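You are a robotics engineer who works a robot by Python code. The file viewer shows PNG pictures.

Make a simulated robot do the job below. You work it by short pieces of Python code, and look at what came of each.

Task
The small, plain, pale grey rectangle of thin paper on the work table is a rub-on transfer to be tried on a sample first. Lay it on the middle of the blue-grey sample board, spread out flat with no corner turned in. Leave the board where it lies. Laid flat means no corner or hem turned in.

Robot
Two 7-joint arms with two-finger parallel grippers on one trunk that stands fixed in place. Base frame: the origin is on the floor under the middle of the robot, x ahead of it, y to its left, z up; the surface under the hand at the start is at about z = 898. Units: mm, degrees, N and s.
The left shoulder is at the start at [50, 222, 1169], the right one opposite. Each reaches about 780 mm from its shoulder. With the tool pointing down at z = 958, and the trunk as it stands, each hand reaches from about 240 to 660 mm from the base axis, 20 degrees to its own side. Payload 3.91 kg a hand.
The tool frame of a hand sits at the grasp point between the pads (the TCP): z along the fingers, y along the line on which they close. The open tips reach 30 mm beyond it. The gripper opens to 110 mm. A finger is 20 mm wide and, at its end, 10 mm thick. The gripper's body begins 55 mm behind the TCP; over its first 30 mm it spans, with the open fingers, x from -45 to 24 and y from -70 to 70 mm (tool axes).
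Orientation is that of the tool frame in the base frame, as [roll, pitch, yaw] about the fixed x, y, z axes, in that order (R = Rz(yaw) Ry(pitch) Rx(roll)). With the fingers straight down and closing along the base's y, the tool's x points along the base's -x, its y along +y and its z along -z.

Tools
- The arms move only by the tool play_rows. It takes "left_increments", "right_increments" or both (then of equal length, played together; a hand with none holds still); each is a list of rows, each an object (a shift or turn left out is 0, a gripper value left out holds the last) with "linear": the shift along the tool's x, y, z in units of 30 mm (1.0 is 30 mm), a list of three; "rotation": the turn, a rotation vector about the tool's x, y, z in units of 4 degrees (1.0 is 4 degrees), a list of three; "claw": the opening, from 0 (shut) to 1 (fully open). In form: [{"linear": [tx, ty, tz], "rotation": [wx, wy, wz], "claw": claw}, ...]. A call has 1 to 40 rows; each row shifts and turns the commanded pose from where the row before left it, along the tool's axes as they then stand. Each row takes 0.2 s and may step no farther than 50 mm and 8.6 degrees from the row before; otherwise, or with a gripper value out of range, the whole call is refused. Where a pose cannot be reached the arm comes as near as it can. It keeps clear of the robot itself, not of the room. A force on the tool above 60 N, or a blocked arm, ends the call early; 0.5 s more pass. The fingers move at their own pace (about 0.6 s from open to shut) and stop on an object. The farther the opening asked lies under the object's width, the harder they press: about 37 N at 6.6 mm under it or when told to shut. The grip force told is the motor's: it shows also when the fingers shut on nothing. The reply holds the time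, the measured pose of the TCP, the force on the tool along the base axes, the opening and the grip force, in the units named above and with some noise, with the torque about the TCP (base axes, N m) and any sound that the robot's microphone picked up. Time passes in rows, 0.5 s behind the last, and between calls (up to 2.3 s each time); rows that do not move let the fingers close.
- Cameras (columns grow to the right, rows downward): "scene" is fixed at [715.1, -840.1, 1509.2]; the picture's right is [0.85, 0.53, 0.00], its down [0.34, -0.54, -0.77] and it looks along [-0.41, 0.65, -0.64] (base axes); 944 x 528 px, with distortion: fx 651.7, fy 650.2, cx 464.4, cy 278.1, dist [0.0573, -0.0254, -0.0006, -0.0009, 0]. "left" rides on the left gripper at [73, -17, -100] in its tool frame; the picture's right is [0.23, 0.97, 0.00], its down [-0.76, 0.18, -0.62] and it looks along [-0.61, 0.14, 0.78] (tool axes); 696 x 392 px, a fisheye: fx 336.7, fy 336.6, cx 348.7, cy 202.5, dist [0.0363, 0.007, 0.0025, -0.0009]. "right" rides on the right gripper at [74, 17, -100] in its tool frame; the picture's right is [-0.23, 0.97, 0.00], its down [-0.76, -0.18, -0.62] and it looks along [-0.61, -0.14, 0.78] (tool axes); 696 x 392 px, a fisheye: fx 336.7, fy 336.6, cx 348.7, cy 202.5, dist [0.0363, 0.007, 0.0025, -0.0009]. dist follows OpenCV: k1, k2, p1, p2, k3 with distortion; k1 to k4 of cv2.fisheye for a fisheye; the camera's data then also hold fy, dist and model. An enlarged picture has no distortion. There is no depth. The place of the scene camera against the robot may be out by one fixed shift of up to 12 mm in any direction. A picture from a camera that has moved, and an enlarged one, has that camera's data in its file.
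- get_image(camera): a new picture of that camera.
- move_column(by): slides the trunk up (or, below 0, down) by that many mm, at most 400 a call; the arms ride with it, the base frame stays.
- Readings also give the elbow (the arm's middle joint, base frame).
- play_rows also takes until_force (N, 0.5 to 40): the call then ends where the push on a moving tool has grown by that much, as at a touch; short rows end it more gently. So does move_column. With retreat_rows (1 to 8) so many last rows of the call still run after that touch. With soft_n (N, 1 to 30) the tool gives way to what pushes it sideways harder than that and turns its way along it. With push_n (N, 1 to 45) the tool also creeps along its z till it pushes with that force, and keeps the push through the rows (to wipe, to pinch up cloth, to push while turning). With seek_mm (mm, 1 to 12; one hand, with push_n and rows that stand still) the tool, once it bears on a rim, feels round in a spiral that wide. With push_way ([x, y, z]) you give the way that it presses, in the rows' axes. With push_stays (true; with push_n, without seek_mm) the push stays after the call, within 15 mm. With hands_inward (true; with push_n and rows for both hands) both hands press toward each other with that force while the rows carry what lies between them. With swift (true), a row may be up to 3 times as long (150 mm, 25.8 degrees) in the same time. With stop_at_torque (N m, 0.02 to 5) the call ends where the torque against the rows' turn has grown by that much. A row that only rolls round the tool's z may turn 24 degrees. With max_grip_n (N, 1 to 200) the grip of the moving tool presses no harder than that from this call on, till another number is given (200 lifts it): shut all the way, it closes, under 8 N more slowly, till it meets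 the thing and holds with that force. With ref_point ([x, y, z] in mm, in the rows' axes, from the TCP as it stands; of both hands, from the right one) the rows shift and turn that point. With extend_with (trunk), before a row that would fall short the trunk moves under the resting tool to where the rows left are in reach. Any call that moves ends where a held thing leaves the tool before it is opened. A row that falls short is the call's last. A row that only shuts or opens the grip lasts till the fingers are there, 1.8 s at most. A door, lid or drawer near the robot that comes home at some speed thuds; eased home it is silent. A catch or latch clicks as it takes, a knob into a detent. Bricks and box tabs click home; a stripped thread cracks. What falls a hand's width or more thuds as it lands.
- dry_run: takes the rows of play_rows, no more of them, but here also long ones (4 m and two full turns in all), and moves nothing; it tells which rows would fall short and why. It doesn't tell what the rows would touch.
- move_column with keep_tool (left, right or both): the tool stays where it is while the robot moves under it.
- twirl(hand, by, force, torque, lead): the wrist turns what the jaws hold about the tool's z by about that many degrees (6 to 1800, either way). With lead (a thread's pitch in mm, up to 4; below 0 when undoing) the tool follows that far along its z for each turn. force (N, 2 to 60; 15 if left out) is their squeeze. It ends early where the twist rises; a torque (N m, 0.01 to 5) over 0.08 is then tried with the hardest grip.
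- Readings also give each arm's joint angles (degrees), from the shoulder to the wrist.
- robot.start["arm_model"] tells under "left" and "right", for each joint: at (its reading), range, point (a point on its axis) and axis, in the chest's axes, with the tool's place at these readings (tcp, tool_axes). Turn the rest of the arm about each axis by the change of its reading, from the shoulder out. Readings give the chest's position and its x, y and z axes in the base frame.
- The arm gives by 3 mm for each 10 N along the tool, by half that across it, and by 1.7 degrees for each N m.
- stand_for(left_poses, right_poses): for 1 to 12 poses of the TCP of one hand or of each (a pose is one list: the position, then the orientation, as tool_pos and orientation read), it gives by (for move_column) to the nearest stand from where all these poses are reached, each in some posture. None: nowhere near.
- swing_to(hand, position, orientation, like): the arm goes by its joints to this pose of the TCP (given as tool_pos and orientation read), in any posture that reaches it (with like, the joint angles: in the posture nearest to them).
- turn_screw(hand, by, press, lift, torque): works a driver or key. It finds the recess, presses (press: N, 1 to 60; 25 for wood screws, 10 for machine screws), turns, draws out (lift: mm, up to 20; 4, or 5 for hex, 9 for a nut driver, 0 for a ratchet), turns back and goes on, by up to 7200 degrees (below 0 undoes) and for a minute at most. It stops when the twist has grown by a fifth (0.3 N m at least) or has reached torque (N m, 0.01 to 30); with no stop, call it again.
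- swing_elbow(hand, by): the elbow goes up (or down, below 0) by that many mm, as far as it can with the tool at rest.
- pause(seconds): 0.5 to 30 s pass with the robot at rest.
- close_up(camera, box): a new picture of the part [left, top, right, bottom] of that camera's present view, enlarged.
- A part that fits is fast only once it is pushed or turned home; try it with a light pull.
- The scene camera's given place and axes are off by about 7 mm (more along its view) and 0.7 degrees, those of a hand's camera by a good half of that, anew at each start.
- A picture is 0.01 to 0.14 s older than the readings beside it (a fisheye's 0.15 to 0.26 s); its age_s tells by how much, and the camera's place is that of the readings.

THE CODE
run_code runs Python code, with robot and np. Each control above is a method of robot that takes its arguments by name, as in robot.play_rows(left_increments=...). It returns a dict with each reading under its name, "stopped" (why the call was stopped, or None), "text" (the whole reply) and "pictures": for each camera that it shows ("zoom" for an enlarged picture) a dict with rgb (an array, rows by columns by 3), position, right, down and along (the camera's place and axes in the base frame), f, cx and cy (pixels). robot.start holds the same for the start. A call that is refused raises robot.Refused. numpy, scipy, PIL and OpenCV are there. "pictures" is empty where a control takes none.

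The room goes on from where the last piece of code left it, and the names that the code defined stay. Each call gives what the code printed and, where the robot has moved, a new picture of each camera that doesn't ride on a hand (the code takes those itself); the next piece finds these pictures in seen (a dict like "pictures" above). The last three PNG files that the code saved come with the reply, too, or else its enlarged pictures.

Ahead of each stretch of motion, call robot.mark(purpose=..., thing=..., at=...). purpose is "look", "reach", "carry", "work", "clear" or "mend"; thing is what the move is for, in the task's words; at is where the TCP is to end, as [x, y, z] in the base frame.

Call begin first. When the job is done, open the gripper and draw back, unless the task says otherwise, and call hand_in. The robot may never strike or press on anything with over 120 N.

Request:
begin()

```text
The code runs in /workdir/runs/start0.
clock: 0.0
left_tool_pos: [403.6, 1.2, 1149.1]
left_orientation: [-179.9, 0.1, -179.9]
left_contact_force: [-0.7, -0.7, 0.0]
left_wrist_torque: [-0.02, -0.03, -0.05]
left_grip_width: 110.1
left_finger_force: 0.1
left_joint angles: [125.6, 12.3, -102.6, 87.4, -55.2, 88.2, -109.3]
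left_elbow: [293.4, 266.6, 1336.9]
right_tool_pos: [227.6, -333.5, 1210.1]
right_orientation: [-179.9, 0.0, 180.0]
right_contact_force: [-0.1, -0.1, 0.1]
right_wrist_torque: [0.02, -0.02, -0.01]
right_grip_width: 110.1
right_finger_force: 0.0
right_joint angles: [28.5, 118.8, 10.9, 123.6, -43.9, 106.0, -144.3]
right_elbow: [-4.6, -478.9, 1304.1]
trunk travel left (down, up): [-411.0, 72.0]
chest position: [0.9, -0.1, 1169.2]
chest axes: [[1.0, 0.0, 0.0], [0.0, 1.0, 0.0], [0.0, 0.0, 1.0]]
at 0 s; pictures: scene
```

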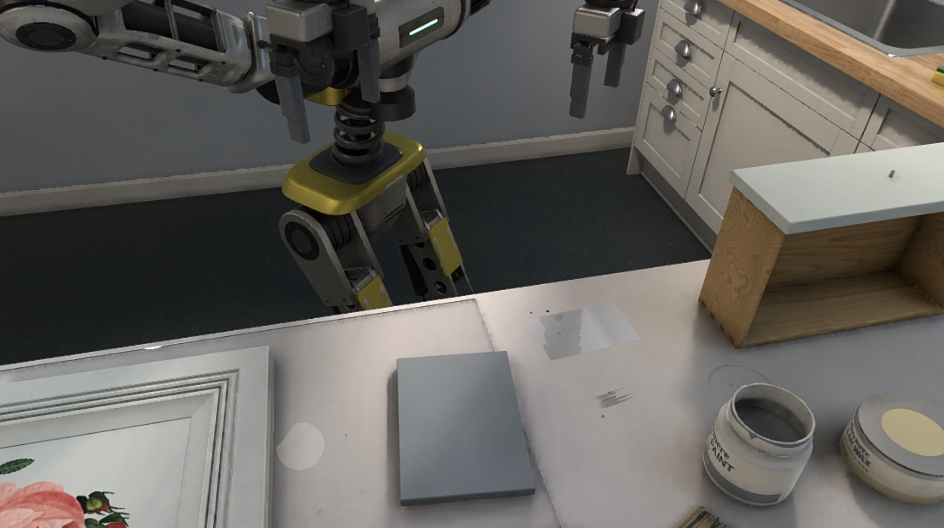

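```python
from PIL import Image
import cv2
print(robot.start.keys())
print(robot.start['arm_model'])
def info(p): return {k:(v if k!='rgb' else v.shape) for k,v in p.items()}
S0=robot.start['pictures']['scene']; print(info(S0))
r=robot.close_up(camera='scene',box=[510,280,668,380]); z=r['pictures']['zoom']; print(info(z)); Image.fromarray(z['rgb']).save('z1.png'); Z1=z
r=robot.get_image(camera='left'); L0=r['pictures']['left']; print(info(L0)); Image.fromarray(L0['rgb']).save('l.png')
r=robot.get_image(camera='right'); R0=r['pictures']['right']; print(info(R0)); Image.fromarray(R0['rgb']).save('r.png')
```

```text
dict_keys(['stopped', 'text', 'clock', 'left_tool_pos', 'left_orientation', 'left_contact_force', 'left_wrist_torque', 'left_grip_width', 'left_finger_force', 'left_joint angles', 'left_elbow', 'right_tool_pos', 'right_orientation', 'right_contact_force', 'right_wrist_torque', 'right_grip_width', 'right_finger_force', 'right_joint angles', 'right_elbow', 'trunk travel left (down, up)', 'chest position', 'chest axes', 'pictures', 'arm_model'])
{'left': {'at': [125.58, 12.29, -102.63, 87.38, -55.23, 88.17, -109.31], 'range': [[-66.0, 170.0], [-23.0, 147.0], [-147.0, 147.0], [2.0, 144.0], [-164.0, 164.0], [-115.0, 115.0], [-172.0, 172.0]], 'point': [[50.0, 157.8, 0.0], [50.0, 222.2, 0.0], [120.9, 241.2, 50.8], [292.4, 266.5, 168.0], [338.6, 184.8, 176.6], [403.7, 0.1, 170.6], [403.7, 0.1, 115.6]], 'axis': [[0.0, -1.0, 0.0], [-0.5818, 0.0, 0.8133], [-0.7947, -0.2129, -0.5685], [0.5299, 0.2136, -0.8207], [-0.3321, 0.9427, 0.0309], [0.9432, 0.3323, 0.0005], [-0.0009, 0.0009, 1.0]], 'slides': [False, False, False, False, False, False, False], 'tcp': [403.8, 0.0, -19.4], 'tool_axes': [[-1.0, -0.0016, -0.0009], [-0.0016, 1.0, -0.0009], [0.0009, -0.0009, -1.0]]}, 'right':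 {'at': [28.47, 118.81, 10.86, 123.59, -43.93, 106.04, -144.34], 'range': [[-66.0, 170.0], [-23.0, 147.0], [-147.0, 147.0], [2.0, 144.0], [-164.0, 164.0], [-115.0, 115.0], [-172.0, 172.0]], 'point': [[50.0, -157.8, 0.0], [50.0, -222.2, 0.0], [29.5, -300.5, 37.8], [-2.7, -481.2, 138.3], [74.1, -443.1, 177.7], [227.0, -333.4, 231.8], [227.0, -333.4, 176.8]], 'axis': [[0.0, -1.0, 0.0], [-0.8791, 0.0, -0.4767], [-0.2297, -0.8762, 0.4236], [-0.5759, 0.4732, 0.6666], [0.7807, 0.5604, 0.2766], [-0.5831, 0.8124, -0.0002], [0.0003, 0.0, -1.0]], 'slides': [False, False, False, False, False, False, False], 'tcp': [227.1, -333.4, 41.8], 'tool_axes': [[-1.0, -0.0002, -0.0003], [-0.0002, 1.0, 0.0], [0.0003, 0.0, -1.0]]}}
{'position': array([ 715.1, -840.1, 1509.2]), 'right': array([0.8494, 0.5278, 0.    ]), 'down': array([ 0.3384, -0.5446, -0.7674]), 'along': array([-0.405 ,  0.6518, -0.6411]), 'f': 651.7, 'cx': 464.4, 'cy': 278.1, 'fy': 650.2, 'dist': array([ 0.0573, -0.0254, -0.0006, -0.0009,  0.    ]), 'model': 'radial', 'age_s': 0.057, 'rgb': (528, 944, 3)}
{'position': array([ 715.1, -840.1, 1509.2]), 'right': array([0.8494, 0.5278, 0.    ]), 'down': array([ 0.3384, -0.5446, -0.7674]), 'along': array([-0.405 ,  0.6518, -0.6411]), 'f': 3404.6, 'cx': -176.5, 'cy': -9.8, 'age_s': 0.057, 'rgb': (523, 944, 3)}
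{'position': array([ 329.3,  -18.2, 1249.3]), 'right': array([-0.2305,  0.9731, -0.0013]), 'down': array([0.76  , 0.1809, 0.6243]), 'along': array([ 0.6077,  0.1429, -0.7813]), 'f': 336.7, 'cx': 348.7, 'cy': 202.5, 'fy': 336.6, 'dist': array([ 0.0363,  0.007 ,  0.0025, -0.0009]), 'model': 'fisheye', 'age_s': 0.249, 'rgb': (392, 696, 3)}
{'position': array([ 154.2, -316.3, 1310.8]), 'right': array([2.281e-01, 9.736e-01, 9.000e-04]), 'down': array([ 0.761 , -0.1789,  0.6235]), 'along': array([ 0.6073, -0.1416, -0.7818]), 'f': 336.7, 'cx': 348.7, 'cy': 202.5, 'fy': 336.6, 'dist': array([ 0.0363,  0.007 ,  0.0025, -0.0009]), 'model': 'fisheye', 'age_s': 0.192, 'rgb': (392, 696, 3)}
at 0 s; pictures: z1.png, l.png, r.png
```

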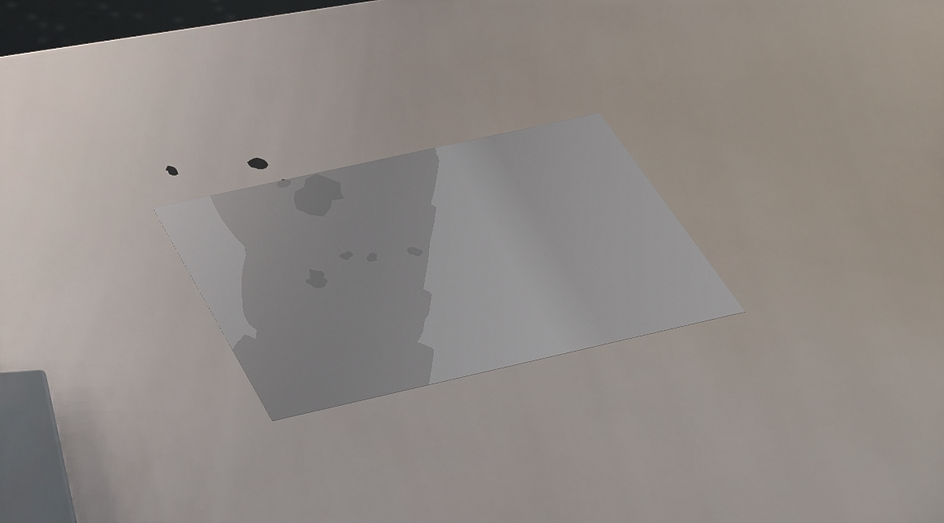

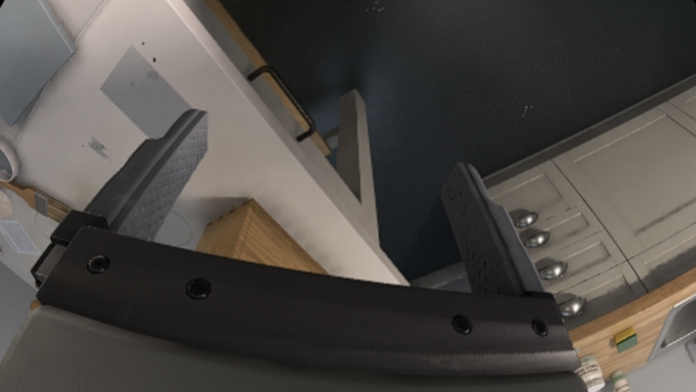

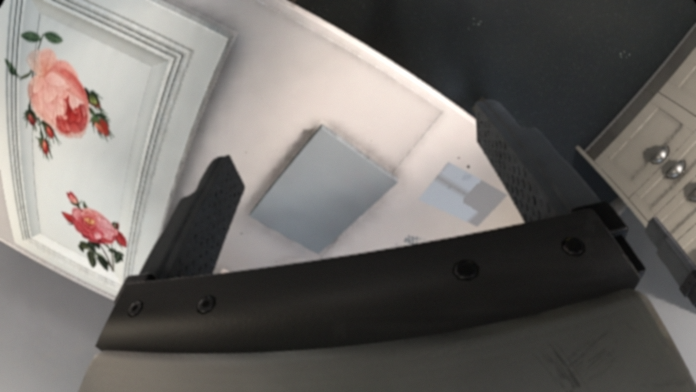

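```python
def cu(cam,box,name):
    r=robot.close_up(camera=cam,box=box); z=r['pictures']['zoom']; Image.fromarray(z['rgb']).save(name); return z
Z2=cu('scene',[330,330,630,520],'z2.png'); print(info(Z2))
ZL=cu('left',[60,20,240,160],'zl.png'); print(info(ZL))
ZR=cu('right',[230,100,530,270],'zr.png'); print(info(ZR))
```

```text
{'position': array([ 715.1, -840.1, 1509.2]), 'right': array([0.8494, 0.5278, 0.    ]), 'down': array([ 0.3384, -0.5446, -0.7674]), 'along': array([-0.405 ,  0.6518, -0.6411]), 'f': 1803.9, 'cx': 428.8, 'cy': -143.7, 'age_s': 0.057, 'rgb': (523, 944, 3)}
{'position': array([ 329.3,  -18.2, 1249.3]), 'right': array([-0.2305,  0.9731, -0.0013]), 'down': array([0.76  , 0.1809, 0.6243]), 'along': array([ 0.6077,  0.1429, -0.7813]), 'f': 766.7, 'cx': 952.4, 'cy': 699.3, 'age_s': 0.249, 'rgb': (696, 696, 3)}
{'position': array([ 154.2, -316.3, 1310.8]), 'right': array([2.281e-01, 9.736e-01, 9.000e-04]), 'down': array([ 0.761 , -0.1789,  0.6235]), 'along': array([ 0.6073, -0.1416, -0.7818]), 'f': 706.5, 'cx': 266.3, 'cy': 390.8, 'age_s': 0.192, 'rgb': (696, 696, 3)}
at 0 s; pictures: z2.png, zl.png, zr.png
```

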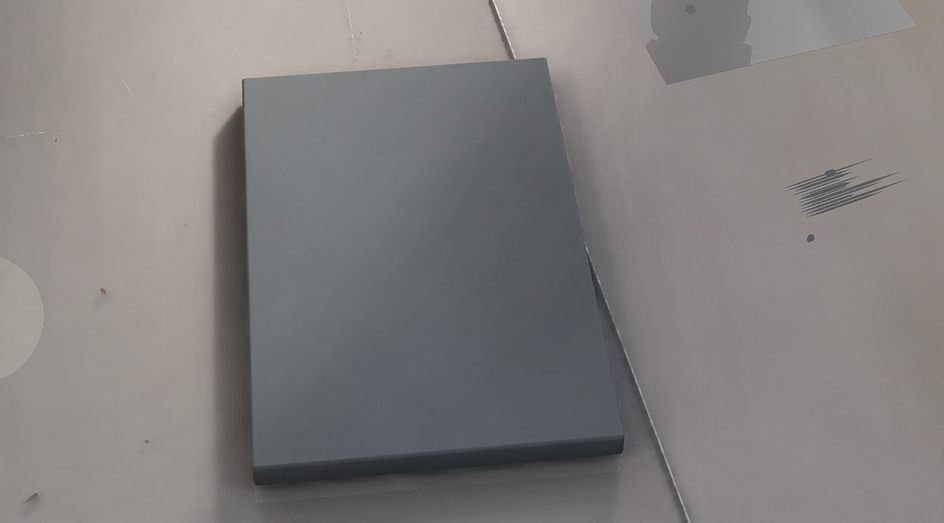

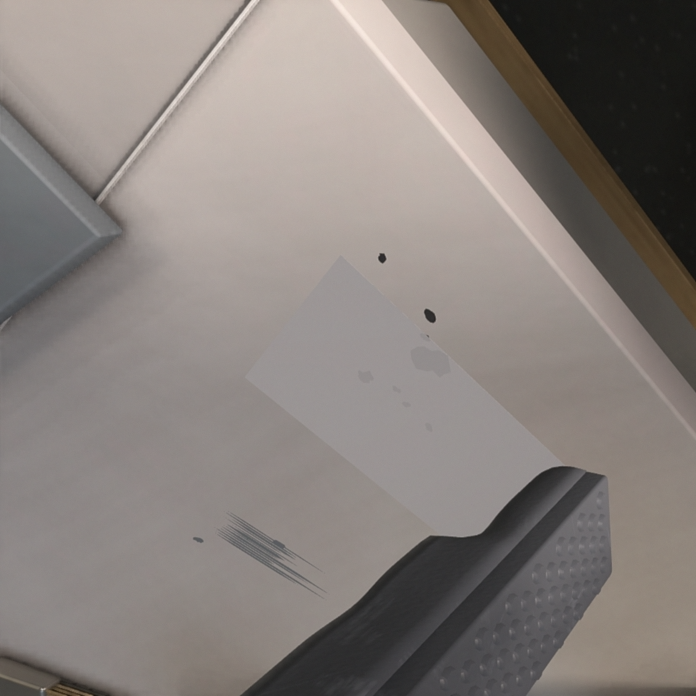

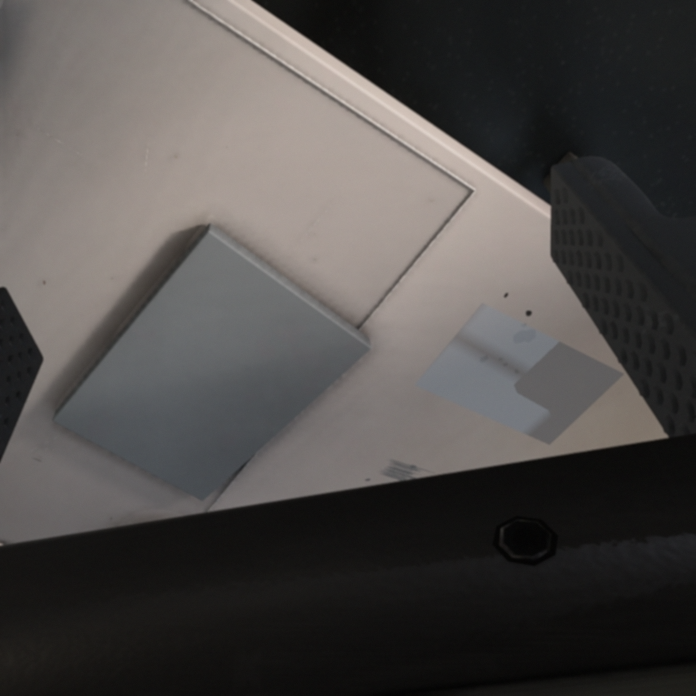

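```python
def ray(p,u,v):
    fy=p.get('fy',p['f'])
    if p.get('model')=='fisheye':
        K=np.array([[p['f'],0,p['cx']],[0,fy,p['cy']],[0,0,1]])
        x,y=cv2.fisheye.undistortPoints(np.array([[[u,v]]],float),K,np.array(p['dist']))[0,0]
    elif p.get('model')=='radial':
        K=np.array([[p['f'],0,p['cx']],[0,fy,p['cy']],[0,0,1]])
        x,y=cv2.undistortPoints(np.array([[[u,v]]],float),K,np.array(p['dist']))[0,0]
    else: x,y=(u-p['cx'])/p['f'],(v-p['cy'])/fy
    d=x*np.array(p['right'])+y*np.array(p['down'])+np.array(p['along'])
    return np.array(p['position']),d/np.linalg.norm(d)
def onz(p,u,v,z):
    o,d=ray(p,u,v); return o+d*(z-o[2])/d[2]
def tri(*obs):
    A=np.zeros((3,3));b=np.zeros(3);rs=[ray(*o) for o in obs]
    for o,d in rs:
        M=np.eye(3)-np.outer(d,d);A+=M;b+=M@o
    x=np.linalg.solve(A,b)
    return x.round(1),[round(float(np.linalg.norm(np.cross(x-o,d))),1) for o,d in rs]
np.set_printoptions(precision=1,suppress=True)
print('dot1',tri((Z1,171,170),(ZL,382,258),(ZR,506,295)))
print('dot2',tri((Z1,258,163),(ZL,430,316),(ZR,529,313)))
print('dot2 LR',tri((ZL,430,316),(ZR,529,313)))
print('A',tri((Z1,153,208),(ZL,341,256),(ZR,483,303)))
print('D',tri((Z1,273,421),(ZL,246,377),(ZR,417,386)))
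print('B',tri((Z1,600,113),(ZR,623,373)))
print('C',tri((Z1,745,312),(ZR,548,444)))
print('board1',tri((Z2,243,79),(ZR,209,227)))
print('board2',tri((Z2,547,58),(ZR,369,346),(ZL,106,237)))
print('board3',tri((Z2,623,436),(ZR,204,499)))
print('board4',tri((Z2,253,468),(ZR,55,416)))
print('dot3',tri((Z2,811,238),(ZR,367,480),(ZL,198,540)))
for z in (890,898):
  print(z)
  P=[onz(Z1,*q,z) for q in [(153,208),(600,113),(745,312),(273,421)]]
  print(np.array(P),[np.linalg.norm(P[i]-P[(i+1)%4]).round(1) for i in range(4)])
  P=[onz(ZR,*q,z) for q in [(483,303),(623,373),(548,444),(417,386)]]
  print(np.array(P),[np.linalg.norm(P[i]-P[(i+1)%4]).round(1) for i in range(4)])
  print(onz(ZL,341,256,z),onz(ZL,246,377,z))
  print('edge',onz(Z1,0,56,z),onz(Z1,375,0,z),onz(ZL,340,10,z),onz(ZL,690,428,z))
```

```text
dot1 (array([ 437. , -222.8,  893.4]), [6.6, 8.3, 9.5])
dot2 (array([ 455.5, -207.8,  893.3]), [6.6, 8.4, 9.8])
dot2 LR (array([ 444.3, -204.4,  911.7]), [4.0, 4.0])
A (array([ 439.9, -238.4,  893.6]), [6.6, 8.5, 9.5])
D (array([ 500.9, -290.4,  894.2]), [6.5, 8.9, 9.9])
B (array([ 529.1, -129.1,  881.9]), [3.7, 3.7])
C (array([ 590.5, -183.6,  883.2]), [3.5, 3.5])
board1 (array([ 339. , -397. ,  894.8]), [0.4, 0.4])
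board2 (array([ 450.2, -317.5,  905.5]), [5.8, 7.4, 7.9])
board3 (array([ 575.2, -470.8,  898.2]), [2.1, 2.1])
board4 (array([ 462.2, -556.6,  896.4]), [1.1, 1.1])
dot3 (array([ 593.1, -340.1,  894.5]), [5.2, 8.9, 8.3])
890
[[ 444.9 -240.8  890. ]
 [ 530.8 -143.4  890. ]
 [ 590.9 -195.3  890. ]
 [ 505.4 -292.7  890. ]] [np.float64(129.9), np.float64(79.4), np.float64(129.7), np.float64(79.7)]
[[ 439.6 -228.5  890. ]
 [ 525.5 -129.2  890. ]
 [ 587.1 -182.7  890. ]
 [ 502.7 -280.3  890. ]] [np.float64(131.3), np.float64(81.6), np.float64(129.0), np.float64(81.6)]
[ 440.1 -250.5  890. ] [ 501.8 -304.2  890. ]
edge [ 380.5 -208.9  890. ] [ 458.7 -131.9  890. ] [ 358.4 -231.7  890. ] [ 479.1 -109.4  890. ]
898
[[ 448.4 -248.5  898. ]
 [ 533.2 -152.4  898. ]
 [ 592.5 -203.6  898. ]
 [ 508.1 -299.8  898. ]] [np.float64(128.2), np.float64(78.4), np.float64(128.0), np.float64(78.7)]
[[ 434.2 -230.2  898. ]
 [ 518.4 -132.7  898. ]
 [ 578.8 -185.3  898. ]
 [ 496.1 -281.   898. ]] [np.float64(128.8), np.float64(80.1), np.float64(126.5), np.float64(80.0)]
[ 437.7 -245.3  898. ] [ 498.  -297.8  898. ]
edge [ 384.8 -217.1  898. ] [ 462.  -141.1  898. ] [ 357.7 -226.9  898. ] [ 475.8 -107.3  898. ]
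at 0 s; pictures: none, as the robot has not moved
```

```python
ZL2=cu('left',[170,0,420,260],'a.png'); print(info(ZL2))
ZF1=cu('scene',[540,0,680,130],'b.png'); print(info(ZF1))
ZF2=cu('scene',[240,0,410,160],'c.png'); print(info(ZF2))
```

```text
{'position': array([ 329.3,  -18.2, 1249.3]), 'right': array([-0.2,  1. , -0. ]), 'down': array([0.8, 0.2, 0.6]), 'along': array([ 0.6,  0.1, -0.8]), 'f': 745.7, 'cx': 503.2, 'cy': 555.6, 'age_s': 0.249, 'rgb': (696, 696, 3)}
{'position': array([ 715.1, -840.1, 1509.2]), 'right': array([0.8, 0.5, 0. ]), 'down': array([ 0.3, -0.5, -0.8]), 'along': array([-0.4,  0.7, -0.6]), 'f': 2648.8, 'cx': -115.2, 'cy': 1121.1, 'age_s': 0.057, 'rgb': (523, 944, 3)}
{'position': array([ 715.1, -840.1, 1509.2]), 'right': array([0.8, 0.5, 0. ]), 'down': array([ 0.3, -0.5, -0.8]), 'along': array([-0.4,  0.7, -0.6]), 'f': 2151.3, 'cx': 927.6, 'cy': 910.3, 'age_s': 0.057, 'rgb': (523, 944, 3)}
at 0 s; pictures: a.png, b.png, c.png
```

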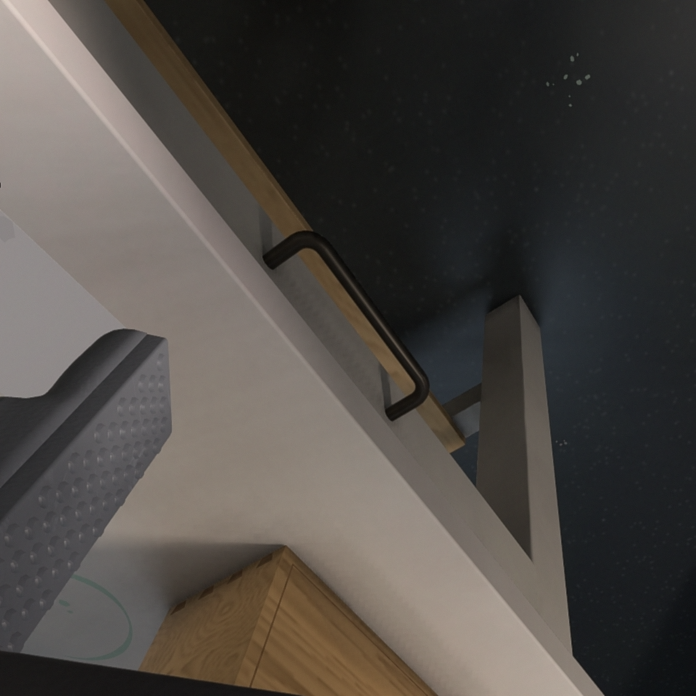

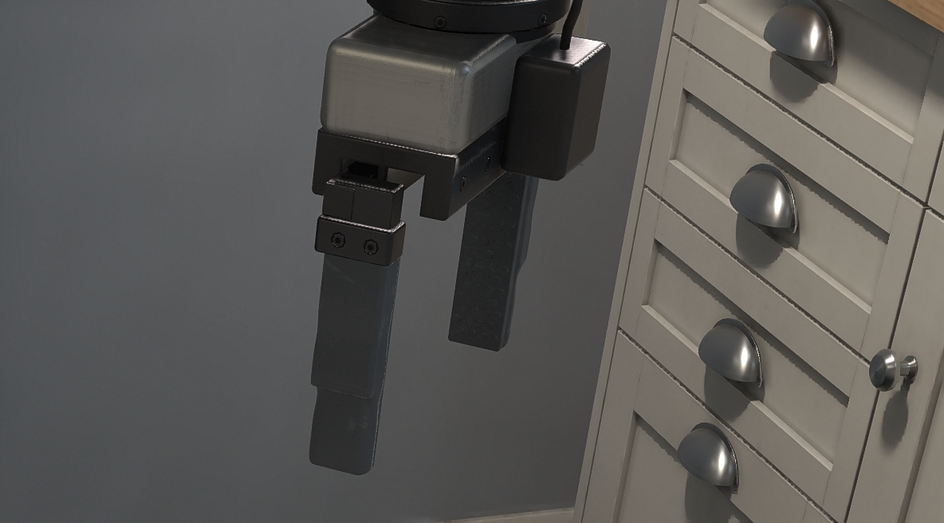

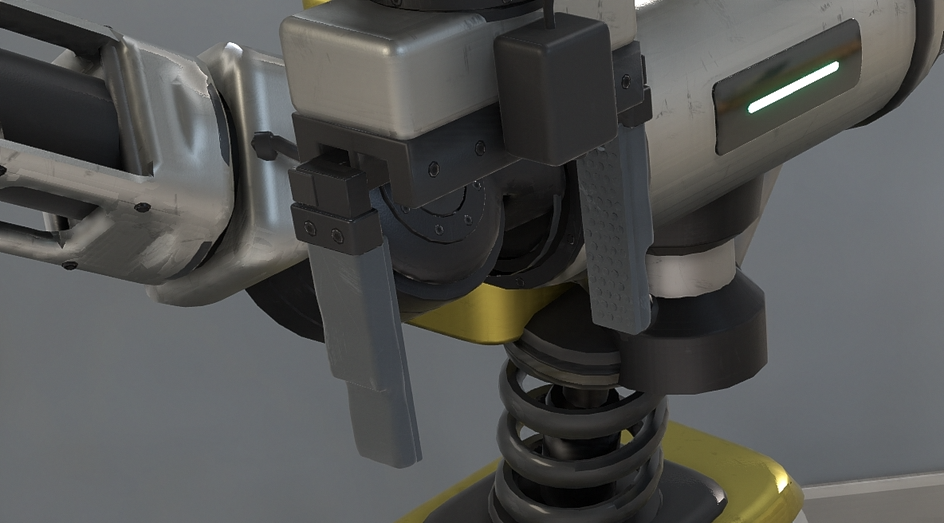

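```python
from scipy.spatial.transform import Rotation as Rot
from scipy.optimize import least_squares
def Rm(o): return Rot.from_euler('xyz',o,degrees=True).as_matrix()
def proj(p,X):
    d=np.array(X)-p['position']; x,y,z=d@p['right'],d@p['down'],d@p['along']
    return np.array([p['cx']+p['f']*x/z,p['cy']+p['f']*y/z])
st=robot.start
def fp(h,x,y,z,s=st): return np.array(s[h+'_tool_pos'])+Rm(s[h+'_orientation'])@np.array([x,y,z])
for h,Z in (('left',ZF1),('right',ZF2)):
    print(h,[proj(Z,fp(h,*q)) for q in [(10,55,30),(-10,55,30),(10,-65,30),(-10,-65,30),(-10,-55,30)]])
HR1=cu('right',[170,110,290,230],'a.png'); HR2=cu('right',[440,70,560,190],'b.png')
print([proj(HR1,fp('right',*q)) for q in [(10,-55,30),(-10,-55,30),(10,-65,30)]])
print([proj(HR2,fp('right',*q)) for q in [(10,55,30),(-10,55,30),(10,65,30)]])
HL1=cu('left',[130,80,250,200],'c.png'); HL2=cu('left',[410,130,530,250],'d.png')
print([proj(HL1,fp('left',*q)) for q in [(10,-55,30),(-10,-55,30),(10,-65,30)]])
print([proj(HL2,fp('left',*q)) for q in [(10,55,30),(-10,55,30),(10,65,30)]])
def g(a,gm=0.6): return (255*(a/255.)**gm).astype(np.uint8)
Image.fromarray(g(np.hstack([HR1['rgb'],HR2['rgb']]))).save('e.png')
Image.fromarray(g(np.hstack([HL1['rgb'],HL2['rgb']]))).save('f.png')
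import os
for f in 'abcd': os.remove(f+'.png')
```

```text
left [array([433.8, 304.3]), array([485.5, 316. ]), array([293.6, 427. ]), array([348.7, 440.9]), array([361. , 429.7])]
right [array([578.9, 298.1]), array([622.7, 310.6]), array([345.3, 429.9]), array([391.3, 445.3]), array([412.5, 432.9])]
[array([371.3, 306. ]), array([464.1, 478.3]), array([270.5, 327.8])]
[array([146.6, 287.1]), array([146.4, 474.4]), array([259.2, 262.8])]
[array([603.8, 255.9]), array([602.2, 439.9]), array([492.6, 232.1])]
[array([330.2, 206.9]), array([235.8, 378.8]), array([431.1, 228.5])]
at 0 s; pictures: e.png, f.png
```

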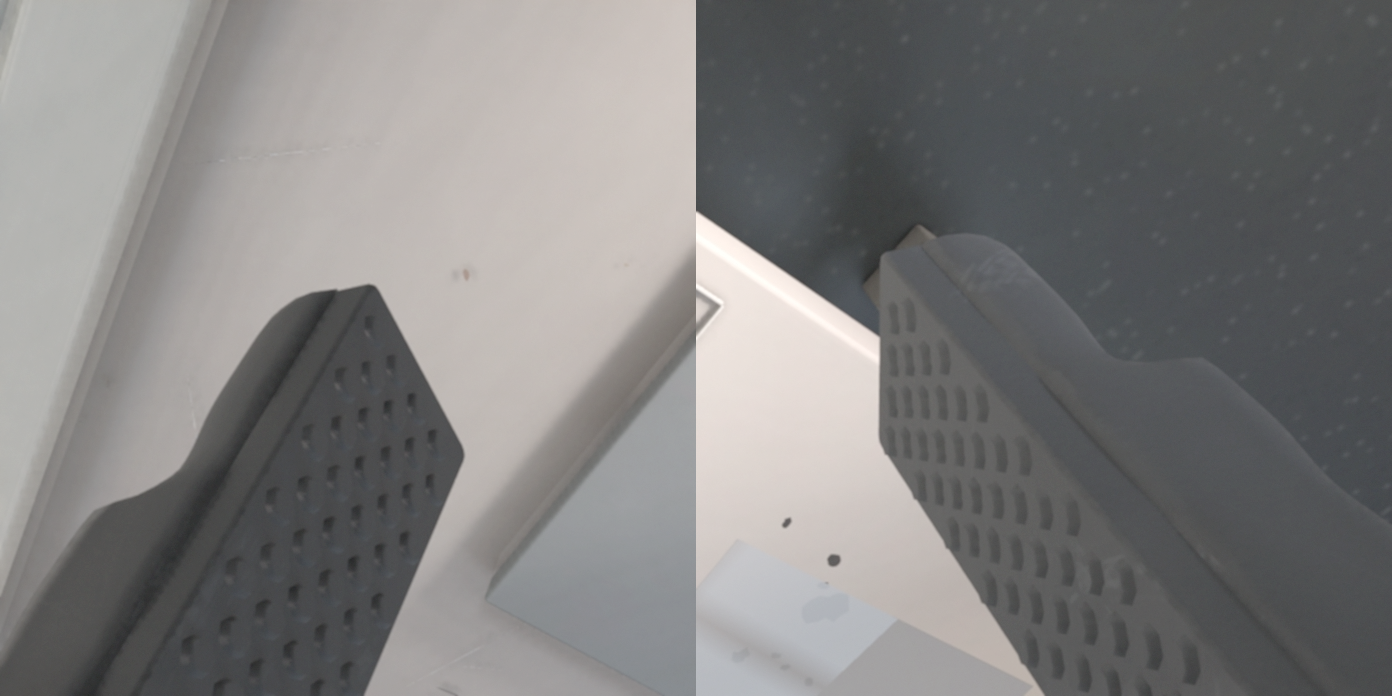

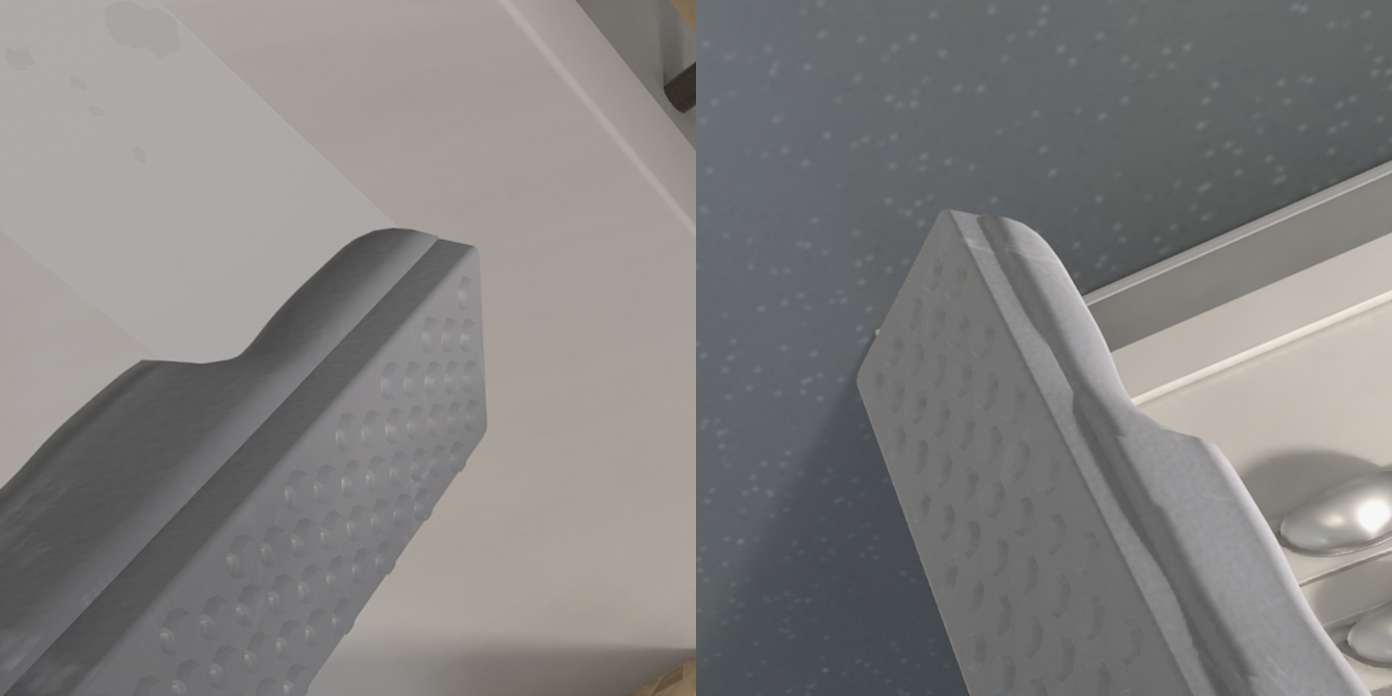

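```python
for Z in (Z1,Z2,ZF1,ZF2,S0): Z['cam']='scene'
for Z in (ZL,ZL2,HL1,HL2,L0): Z['cam']='left'
for Z in (ZR,HR1,HR2,R0): Z['cam']='right'
CAL={c:np.zeros(6) for c in ('scene','left','right')}
def cor(p,cal=None):
    c=(cal or CAL)[p['cam']]; q=dict(p)
    A=np.array([p['right'],p['down'],p['along']]).T
    q['position']=p['position']+A@c[:3]
    A2=A@Rot.from_rotvec(np.radians(c[3:])).as_matrix()
    q['right'],q['down'],q['along']=A2.T
    return q
known=[(HR1,(373,283),fp('right',10,-55,30),4),(HR1,(466,455),fp('right',-10,-55,30),4),
(HR2,(185,252),fp('right',10,55,30),4),(HR2,(183,441),fp('right',-10,55,30),4),
(HL1,(478,246),fp('left',10,-55,30),4),(HL1,(488,430),fp('left',-10,-55,30),4),
(HL2,(250,207),fp('left',10,55,30),4),(HL2,(159,379),fp('left',-10,55,30),4),
(ZF1,(447,340),fp('left',10,55,30),3),(ZF1,(499,352),fp('left',-10,55,30),3),(ZF1,(307,463),fp('left',10,-65,30),4),(ZF1,(374,467),fp('left',-10,-55,30),4),
(ZF2,(592,323),fp('right',10,55,30),3),(ZF2,(637,335),fp('right',-10,55,30),3),(ZF2,(422,458),fp('right',-10,-55,30),4),(ZF2,(356,455),fp('right',10,-65,30),4)]
tab={'dot1':[(Z1,171,170),(ZL,382,258),(ZR,506,295),(HR2,91,522)],'dot2':[(Z1,258,163),(ZL,430,316),(ZR,529,313),(HR2,138,560)],
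'A':[(Z1,153,208),(ZL,341,256),(ZR,483,303),(HR2,42,539)],'D':[(Z1,273,421),(ZL,246,377),(ZR,417,386)],'B':[(Z1,600,113),(ZR,623,373)],'C':[(Z1,745,312),(ZR,548,444)],
'dot3':[(Z2,811,238),(ZR,367,480),(ZL,198,540)]}
brd={'b1':[(Z2,243,79),(ZR,209,229)],'b2':[(Z2,547,58),(ZR,369,346)],'b3':[(Z2,623,436),(ZR,204,499)],'b4':[(Z2,253,468),(ZR,55,416),(HR1,487,599)]}
def BA(zprior=(898,5)):
    names=list(tab)+list(brd)
    x0=np.concatenate([np.zeros(18),[898,910]]+[onz(*( {**tab,**brd}[n][0]),900)[:2] for n in names])
    def un(x):
        cal={'scene':x[:6],'left':x[6:12],'right':x[12:18]}
        pts={n:np.array([x[20+2*i],x[21+2*i],x[18] if n in tab else x[19]]) for i,n in enumerate(names)}
        return cal,pts
    def res(x):
        cal,pts=un(x); r=[x[:6]/[7,7,10,.7,.7,.7],x[6:12]/[4,4,5,.4,.4,.4],x[12:18]/[4,4,5,.4,.4,.4],[(x[18]-zprior[0])/zprior[1]]]
        for Z,uv,X,s in known: r.append((proj(cor(Z,cal),X)-uv)/s)
        for n in names:
            for Z,u,v in {**tab,**brd}[n]:
                s=max(1.5,0.7*Z['f']/np.linalg.norm(pts[n]-Z['position']))
                r.append((proj(cor(Z,cal),pts[n])-[u,v])/s)
        return np.concatenate(r)
    s=least_squares(res,x0); print('cost',s.cost,len(s.fun),np.abs(s.fun).max()); return un(s.x)
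CAL,PT=BA()
np.set_printoptions(precision=2,suppress=True)
print(CAL)
for n in PT: print(n,PT[n])
P=[PT[k] for k in 'ABCD'];print([np.linalg.norm(P[i]-P[(i+1)%4]).round(1) for i in range(4)])
P=[PT[k] for k in brd];print([np.linalg.norm(P[i]-P[(i+1)%4]).round(1) for i in range(4)],np.mean(P,0))
zt=PT['A'][2]
E=[onz(cor(Z1),0,56,zt),onz(cor(Z1),375,0,zt),onz(cor(ZL),340,10,zt),onz(cor(ZL),690,428,zt),onz(cor(ZL2),570,690,zt),onz(cor(S0),705,260,zt),onz(cor(S0),0,365,zt)]
print(np.array(E))
```

```text
cost 18.981751622457303 113 2.257008238379532
{'scene': array([-3.04, -3.17,  2.91,  0.51,  0.01, -0.38]), 'left': array([ 9.03, -0.42,  5.46, -0.01,  0.04, -0.13]), 'right': array([-1.66,  1.69,  4.26, -0.1 , -0.05,  0.13])}
dot1 [ 435.   -217.95  897.24]
dot2 [ 453.27 -203.15  897.24]
A [ 437.93 -233.59  897.24]
D [ 498.28 -285.5   897.24]
B [ 522.79 -135.69  897.24]
C [ 583.26 -188.01  897.24]
dot3 [ 589.95 -334.23  897.24]
b1 [ 337.41 -396.87  908.44]
b2 [ 448.01 -312.15  908.44]
b3 [ 569.   -468.65  908.44]
b4 [ 458.95 -553.65  908.44]
[np.float64(129.6), np.float64(80.0), np.float64(129.3), np.float64(79.6)]
[np.float64(139.3), np.float64(197.8), np.float64(139.1), np.float64(198.4)] [ 453.34 -432.83  908.44]
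[[ 373.   -202.04  897.24]
 [ 450.47 -123.86  897.24]
 [ 358.92 -215.49  897.24]
 [ 475.47  -96.87  897.24]
 [ 706.24  128.31  897.24]
 [ 603.6    30.38  897.24]
 [ -79.3  -658.31  897.24]]
at 0 s; pictures: none, as the robot has not moved
```

```python
tt=np.array([1,1,0])/2**.5; nn=np.array([-1,1,0])/2**.5; UP=np.array([0,0,1.])
def onn(p,u,v,n0):
    o,d=ray(p,u,v); X=o+d*(n0-o@nn)/(d@nn); return np.array([X@tt,X@nn,X[2]])
NE=-406
print('paper t',PT['A']@tt,PT['B']@tt)
for nm,Z,u,v in [('toplow',ZL,696,392),('toplow',ZL,382,0),('toplow',ZL2,265,268),('apronlow',ZL,696,322),('apronlow',ZL,450,8),('handle bar1',ZL2,312,238),('handle bar2',ZL2,422,390),('handle foot',ZL2,270,261)]:
    print(nm,[onn(cor(Z),u,v,NE+k) for k in (10,0,-15,-30,-45)])
print('leg foot',[ (lambda X:(X@tt,X@nn))(onz(cor(ZL2),u,v,0)) for u,v in [(520,295),(540,327),(487,313)]])
print('drawer box',onz(cor(S0),698,300,zt),onz(cor(S0),737,348,zt), tri((cor(S0),698,300),(cor(ZL2),285,545)))
print('door',onz(cor(S0),270,347,zt+18),onz(cor(S0),270,520,zt+18))
def ori(head,tilt):
    d=np.array([np.cos(np.radians(head)),np.sin(np.radians(head)),0]);c,s=np.cos(np.radians(tilt)),np.sin(np.radians(tilt))
    z=c*d-s*UP; y=-s*d-c*UP; return np.array([np.cross(y,z),y,z]).T
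def eul(R): return Rot.from_matrix(R).as_euler('xyz',degrees=True)
def rows_from(p0,R0_,poses):
    out=[];p,R=np.array(p0,float),R0_
    for q in poses:
        row={'linear':(R.T@(q[0]-p)/30).tolist(),'rotation':(np.degrees(Rot.from_matrix(R.T@q[1]).as_rotvec())/4).tolist()}
        if len(q)>2 and q[2] is not None: row['claw']=float(q[2])
        out.append(row);p,R=np.array(q[0],float),q[1]
    return out
hd=49.1-90; dd=np.array([np.cos(np.radians(hd)),np.sin(np.radians(hd)),0])
M=(PT['A']+PT['B'])/2; C0=M+dd*30
BC=np.mean([PT[k] for k in brd],0); hb=37.8; db=np.array([np.cos(np.radians(hb)),np.sin(np.radians(hb)),0])
def tcp(pt,R,loc): return pt-R@np.array(loc,float)
R1=ori(hd,60);R2=ori(-45,45);R3=ori(hb,45)
C1=C0+nn*88
poses=[(tcp(C0+UP*60+nn*20,R1,[0,-55,30]),R1),(tcp(C0,R1,[0,-55,30]),R1),(tcp(C1,R2,[0,-55,30]),R2),(tcp(C1+nn*9,R2,[0,0,30]),R2),(tcp(C1+nn*9+UP*90,R2,[0,0,30]),R2),(tcp(BC+UP*80,R3,[0,0,30]),R3),(tcp(BC-db*25+UP*10,R3,[0,0,30]),R3)]
for p,R in poses: print(p,eul(R))
r=robot.dry_run(right_increments=rows_from(st['right_tool_pos'],Rm(st['right_orientation']),poses)); print(r['text'])
print(robot.stand_for(right_poses=[list(p)+list(eul(R)) for p,R in poses])['text'])
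```

```text
paper t 144.48968004059932 273.72272925902575
toplow [array([ 258.32, -396.  ,  886.49]), array([ 260.31, -406.  ,  863.58]), array([ 263.28, -421.  ,  829.2 ]), array([ 266.25, -436.  ,  794.83]), array([ 269.22, -451.  ,  760.46])]
toplow [array([ 103.99, -396.  ,  887.53]), array([  96.1 , -406.  ,  864.69]), array([  84.26, -421.  ,  830.41]), array([  72.43, -436.  ,  796.14]), array([  60.59, -451.  ,  761.86])]
toplow [array([ 265.11, -396.  ,  884.47]), array([ 267.53, -406.  ,  861.43]), array([ 271.15, -421.  ,  826.86]), array([ 274.77, -436.  ,  792.29]), array([ 278.4 , -451.  ,  757.73])]
apronlow [array([ 238.06, -396.  ,  832.58]), array([ 238.75, -406.  ,  806.22]), array([ 239.78, -421.  ,  766.67]), array([ 240.81, -436.  ,  727.12]), array([ 241.84, -451.  ,  687.58])]
apronlow [array([ 103.11, -396.  ,  840.35]), array([  95.16, -406.  ,  814.49]), array([  83.24, -421.  ,  775.69]), array([  71.32, -436.  ,  736.89]), array([  59.4 , -451.  ,  698.09])]
handle bar1 [array([ 274.79, -396.  ,  806.19]), array([ 277.83, -406.  ,  778.13]), array([ 282.38, -421.  ,  736.06]), array([ 286.93, -436.  ,  693.98]), array([ 291.49, -451.  ,  651.9 ])]
handle bar2 [array([ 381.7 , -396.  ,  809.66]), array([ 391.57, -406.  ,  781.83]), array([ 406.38, -421.  ,  740.09]), array([ 421.19, -436.  ,  698.34]), array([ 436. , -451. ,  656.6])]
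handle foot [array([ 264.95, -396.  ,  874.43]), array([ 267.36, -406.  ,  850.74]), array([ 270.96, -421.  ,  815.21]), array([ 274.57, -436.  ,  779.68]), array([ 278.18, -451.  ,  744.15])]
leg foot [(np.float64(613.5850556468048), np.float64(-447.0595783609284)), (np.float64(678.7549402084306), np.float64(-445.89157691989305)), (np.float64(610.595511141812), np.float64(-510.3890825467415))]
drawer box [622.33 -67.67 897.24] [ 693.06 -135.21  897.24] (array([622.1, -71.2, 899.3]), [0.8, 0.8])
door [ 193.83 -471.14  915.24] [ 366.43 -642.21  915.24]
[ 441.55 -149.13  955.72] [-150.     0.  -130.9]
[ 455.69 -163.27  895.72] [-150.     0.  -130.9]
[398.31 -99.56 879.56] [-135.    0. -135.]
[ 419.45 -120.69  918.45] [-135.    0. -135.]
[ 419.45 -120.69 1008.45] [-135.    0. -135.]
[ 436.58 -445.83 1009.66] [-135.     0.   -52.2]
[ 416.83 -461.15  939.66] [-135.     0.   -52.2]
right hand would fall short: row 1, 2, 3, 4, 5, 6, 7 (row 1: joint 1, 2 at its end (1 is at the shoulder); short by 43.0 mm and 6.0 degrees; another posture of the arm reaches the last pose; with extend_with the robot looks for a place from which the rows are in reach)
by: None
at 0 s; pictures: scene
```

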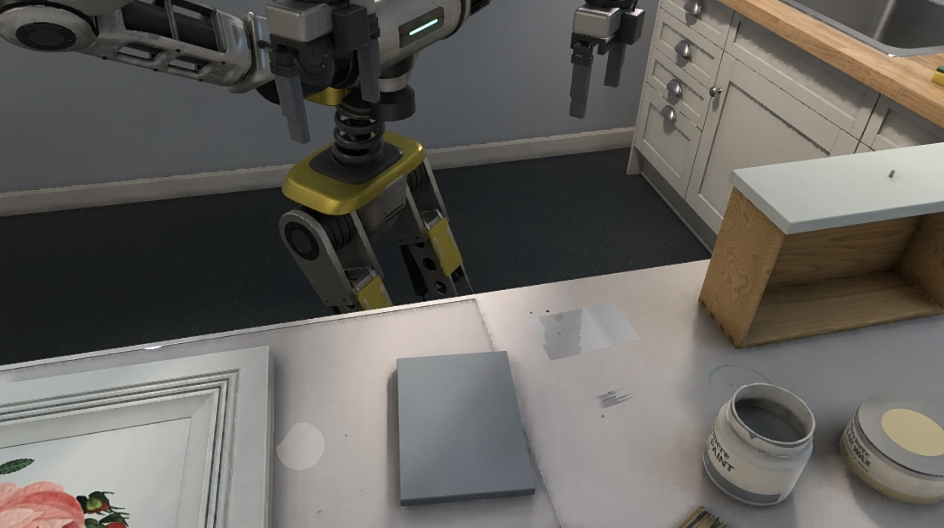

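```python
AM=st['arm_model']
def fk(h,q,chest=np.array([0.9,0,1169.2])):
    m=AM[h]; R=np.eye(3); t=np.zeros(3); pts=[]
    for i in range(7):
        a=np.array(m['axis'][i]);p=np.array(m['point'][i])
        pts.append(R@p+t+chest)
        Ri=Rot.from_rotvec(a/np.linalg.norm(a)*np.radians(q[i]-m['at'][i])).as_matrix()
        t=t+R@(p-Ri@p); R=R@Ri
    return R@np.array(m['tcp'])+t+chest, R@np.array(m['tool_axes']).T, pts
def ik(h,p,R,q0,dz=0):
    rg=np.array(AM[h]['range']); ch=np.array([0.9,0,1169.2+dz])
    def f(q):
        a,B,_=fk(h,q,ch); return np.r_[a-p,200*Rot.from_matrix(B@R.T).as_rotvec(),0.003*(q-q0)]
    s=least_squares(f,np.clip(q0,rg[:,0]+1.01,rg[:,1]-1.01),bounds=(rg[:,0]+1,rg[:,1]-1),max_nfev=60)
    return s.x,np.linalg.norm(s.fun[:6]),fk(h,s.x,ch)[2][3]
rng=np.random.default_rng(0)
for i,(p,R) in enumerate(poses):
    print(i,'R',robot.stand_for(right_poses=[list(p)+list(eul(R))])['text'],'| L',robot.stand_for(left_poses=[list(p)+list(eul(R))])['text'])
np.set_printoptions(precision=0,suppress=True)
for i in (1,2,6):
  for dz in (0,-150):
    p,R=poses[i]; rg=np.array(AM['right']['range'])
    print(i,dz,ik('right',p,R,np.array(AM['right']['at']),dz))
    for k in range(5):
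        q,e,el=ik('right',p,R,rng.uniform(rg[:,0],rg[:,1]),dz)
        if e<1: print('   ',q,el)
np.set_printoptions(precision=1,suppress=True)
```

```text
0 R by: -200.0 | L by: 0.0
1 R by: 0.0 | L by: -100.0
2 R by: 0.0 | L by: 0.0
3 R by: 0.0 | L by: 0.0
4 R by: 0.0 | L by: 0.0
5 R by: 0.0 | L by: None
6 R by: 0.0 | L by: None
1 0 (array([ -65.,  146.,   43.,  119., -115.,   60., -140.]), np.float64(51.33891890797169), array([ 288., -377., 1264.]))
1 -150 (array([ -65.,  146.,   70.,  114., -100.,   90., -152.]), np.float64(4.7483208570467905), array([ 287., -373., 1122.]))
    [ 110.   34. -105.  113. -103.   95. -152.] [ 295. -372. 1103.]
    [ 111.   34. -106.  113. -102.   94. -152.] [ 294. -372. 1105.]
2 0 (array([ -65.,  146.,   46.,  132., -124.,   68., -124.]), np.float64(117.68538642047487), array([ 288., -377., 1264.]))
    [  74.   16. -106.  110.   41. -114.   51.] [ 330. -283. 1084.]
    [ 103.   -1. -134.  110.   68.  -86.   71.] [ 344. -202. 1220.]
2 -150 (array([ -65.,  146.,   71.,  131., -108.,   94., -133.]), np.float64(69.79047065011677), array([ 287., -373., 1122.]))
    [ 102.   16. -102.  119.   71. -114.   53.] [ 337. -284. 1078.]
6 0 (array([ -32.,  132.,  -20.,   95., -163.,  -32., -171.]), np.float64(82.58910091782951), array([ 170., -448., 1324.]))
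    [122.  25. 135.  95.  87.  71. -58.] [ 283. -360. 1295.]
    [  94.    7.  111.   95.  -63. -103.  129.] [ 344. -277. 1181.]
    [ -11.   56.   28.   95.   90.  -74. -139.] [  38. -474. 1010.]
    [107.  14. 122.  95. -77. -90. 124.] [ 328. -308. 1240.]
    [ -29.  123.  -28.   95. -146.  -36.  146.] [ 141. -476. 1297.]
6 -150 (array([  -9.,  140.,  -31.,   96., -163.,  -47., -171.]), np.float64(46.77142672979511), array([ 101., -421., 1236.]))
    [143.  16. 125.  97.  71.  75. -40.] [ 228. -321. 1238.]
    [-42.  80.  59.  97. -67.  72.  51.] [  36. -518.  988.]
    [  27.   47.   34.   97. -105.  114.   54.] [ 155. -446.  852.]
    [-20.  77.  43.  97. -73.  77.  53.] [  46. -515.  963.]
at 0 s; pictures: scene
```

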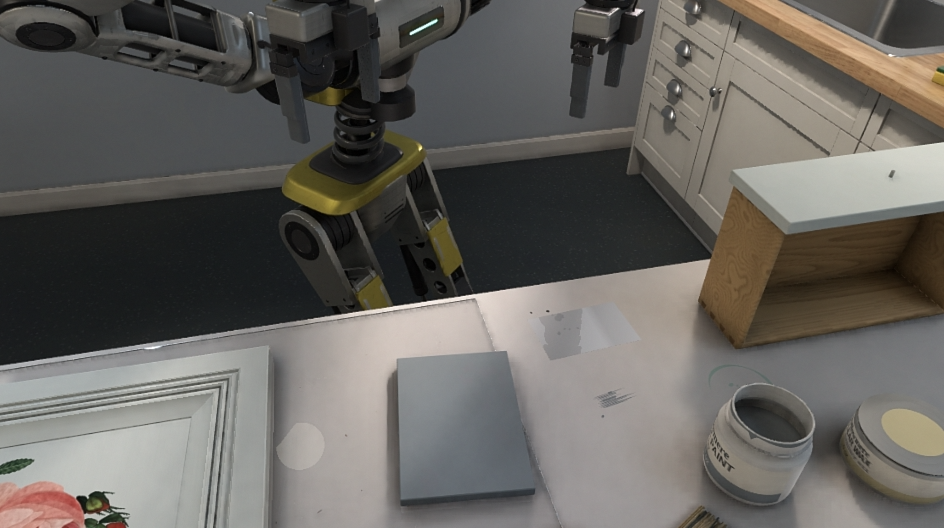

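```python
import time; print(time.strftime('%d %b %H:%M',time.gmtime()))
FL=np.diag([-1.,-1,1])
def ori2(h,t): return ori(h,t)@FL   # -y finger is the lower one
def dirv(h): return np.array([np.cos(np.radians(h)),np.sin(np.radians(h)),0])
def TN(t,n,z): return t*tt+n*nn+z*UP
print('mat edge',[(lambda X:(round(X@tt),round(X@nn)))(onz(cor(Z),u,v,zt)) for Z,u,v in [(ZR,472,191),(ZR,358,327),(Z2,688,520)]])
# fast fk
m=AM['right']; AX=np.array(m['axis']);AX/=np.linalg.norm(AX,axis=1)[:,None]; PP=np.array(m['point']); AT=np.array(m['at']); RG=np.array(m['range'])
KK=[np.array([[0,-a[2],a[1]],[a[2],0,-a[0]],[-a[1],a[0],0]]) for a in AX]
def fkr(q,dz=0):
    ch=np.array([0.9,0,1169.2+dz]);R=np.eye(3);t=np.zeros(3);pts=[];ax=[]
    for i in range(7):
        pts.append(R@PP[i]+t+ch);ax.append(R@AX[i]);a=np.radians(q[i]-AT[i])
        Ri=np.eye(3)+np.sin(a)*KK[i]+(1-np.cos(a))*KK[i]@KK[i]
        t=t+R@(PP[i]-Ri@PP[i]);R=R@Ri
    return R@np.array(m['tcp'])+t+ch,R@np.array(m['tool_axes']).T,np.array(pts),np.array(ax)
def ikr(p,R,q,dz=0,it=80,center=True):
    q=np.array(q,float)
    for k in range(it):
        a,B,pts,ax=fkr(q,dz); e=np.r_[p-a,200*Rot.from_matrix(R@B.T).as_rotvec()]
        J=np.vstack([np.cross(ax,a-pts).T,200*ax.T])*np.pi/180
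        Ji=J.T@np.linalg.inv(J@J.T+0.01*np.eye(6)); dq=Ji@e
        if center and k<it-6:
            gq=4*(np.exp(-(q-RG[:,0])/15)-np.exp(-(RG[:,1]-q)/15))*3
            dq+=(np.eye(7)-Ji@J)@gq
        dq*=min(1,15/(np.abs(dq).max()+1e-9)); q=np.clip(q+dq,RG[:,0],RG[:,1])
    return q,np.linalg.norm(e),min((q-RG[:,0]).min(),(RG[:,1]-q).min()),pts[3],pts[5]
np.set_printoptions(precision=0,suppress=True,linewidth=200)
for t0 in (130,200):
  for h in (-45,-30,-15):
    for tl in (15,30):
      for dz in (0,60):
        R=ori2(h,tl);p=tcp(TN(t0,-400,898),R,[0,0,30])
        q,e,mg,el,wr=ikr(p,R,[90,15,-110,-100,90,0],dz)
        print(t0,h,tl,dz,q,round(e),round(mg),el,wr)
```

```text
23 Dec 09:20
mat edge [(84, -419), (84, -535), (87, -766)]
Traceback (most recent call last):
  File "code9", line 34, in <module>
    q,e,mg,el,wr=ikr(p,R,[90,15,-110,-100,90,0],dz)
                 ~~~^^^^^^^^^^^^^^^^^^^^^^^^^^^^^^^
  File "code9", line 20, in ikr
    a,B,pts,ax=fkr(q,dz); e=np.r_[p-a,200*Rot.from_matrix(R@B.T).as_rotvec()]
               ~~~^^^^^^
  File "code9", line 13, in fkr
    pts.append(R@PP[i]+t+ch);ax.append(R@AX[i]);a=np.radians(q[i]-AT[i])
                                                             ~^^^
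IndexError: index 6 is out of bounds for axis 0 with size 6
at 0 s; pictures: none, as the robot has not moved
```

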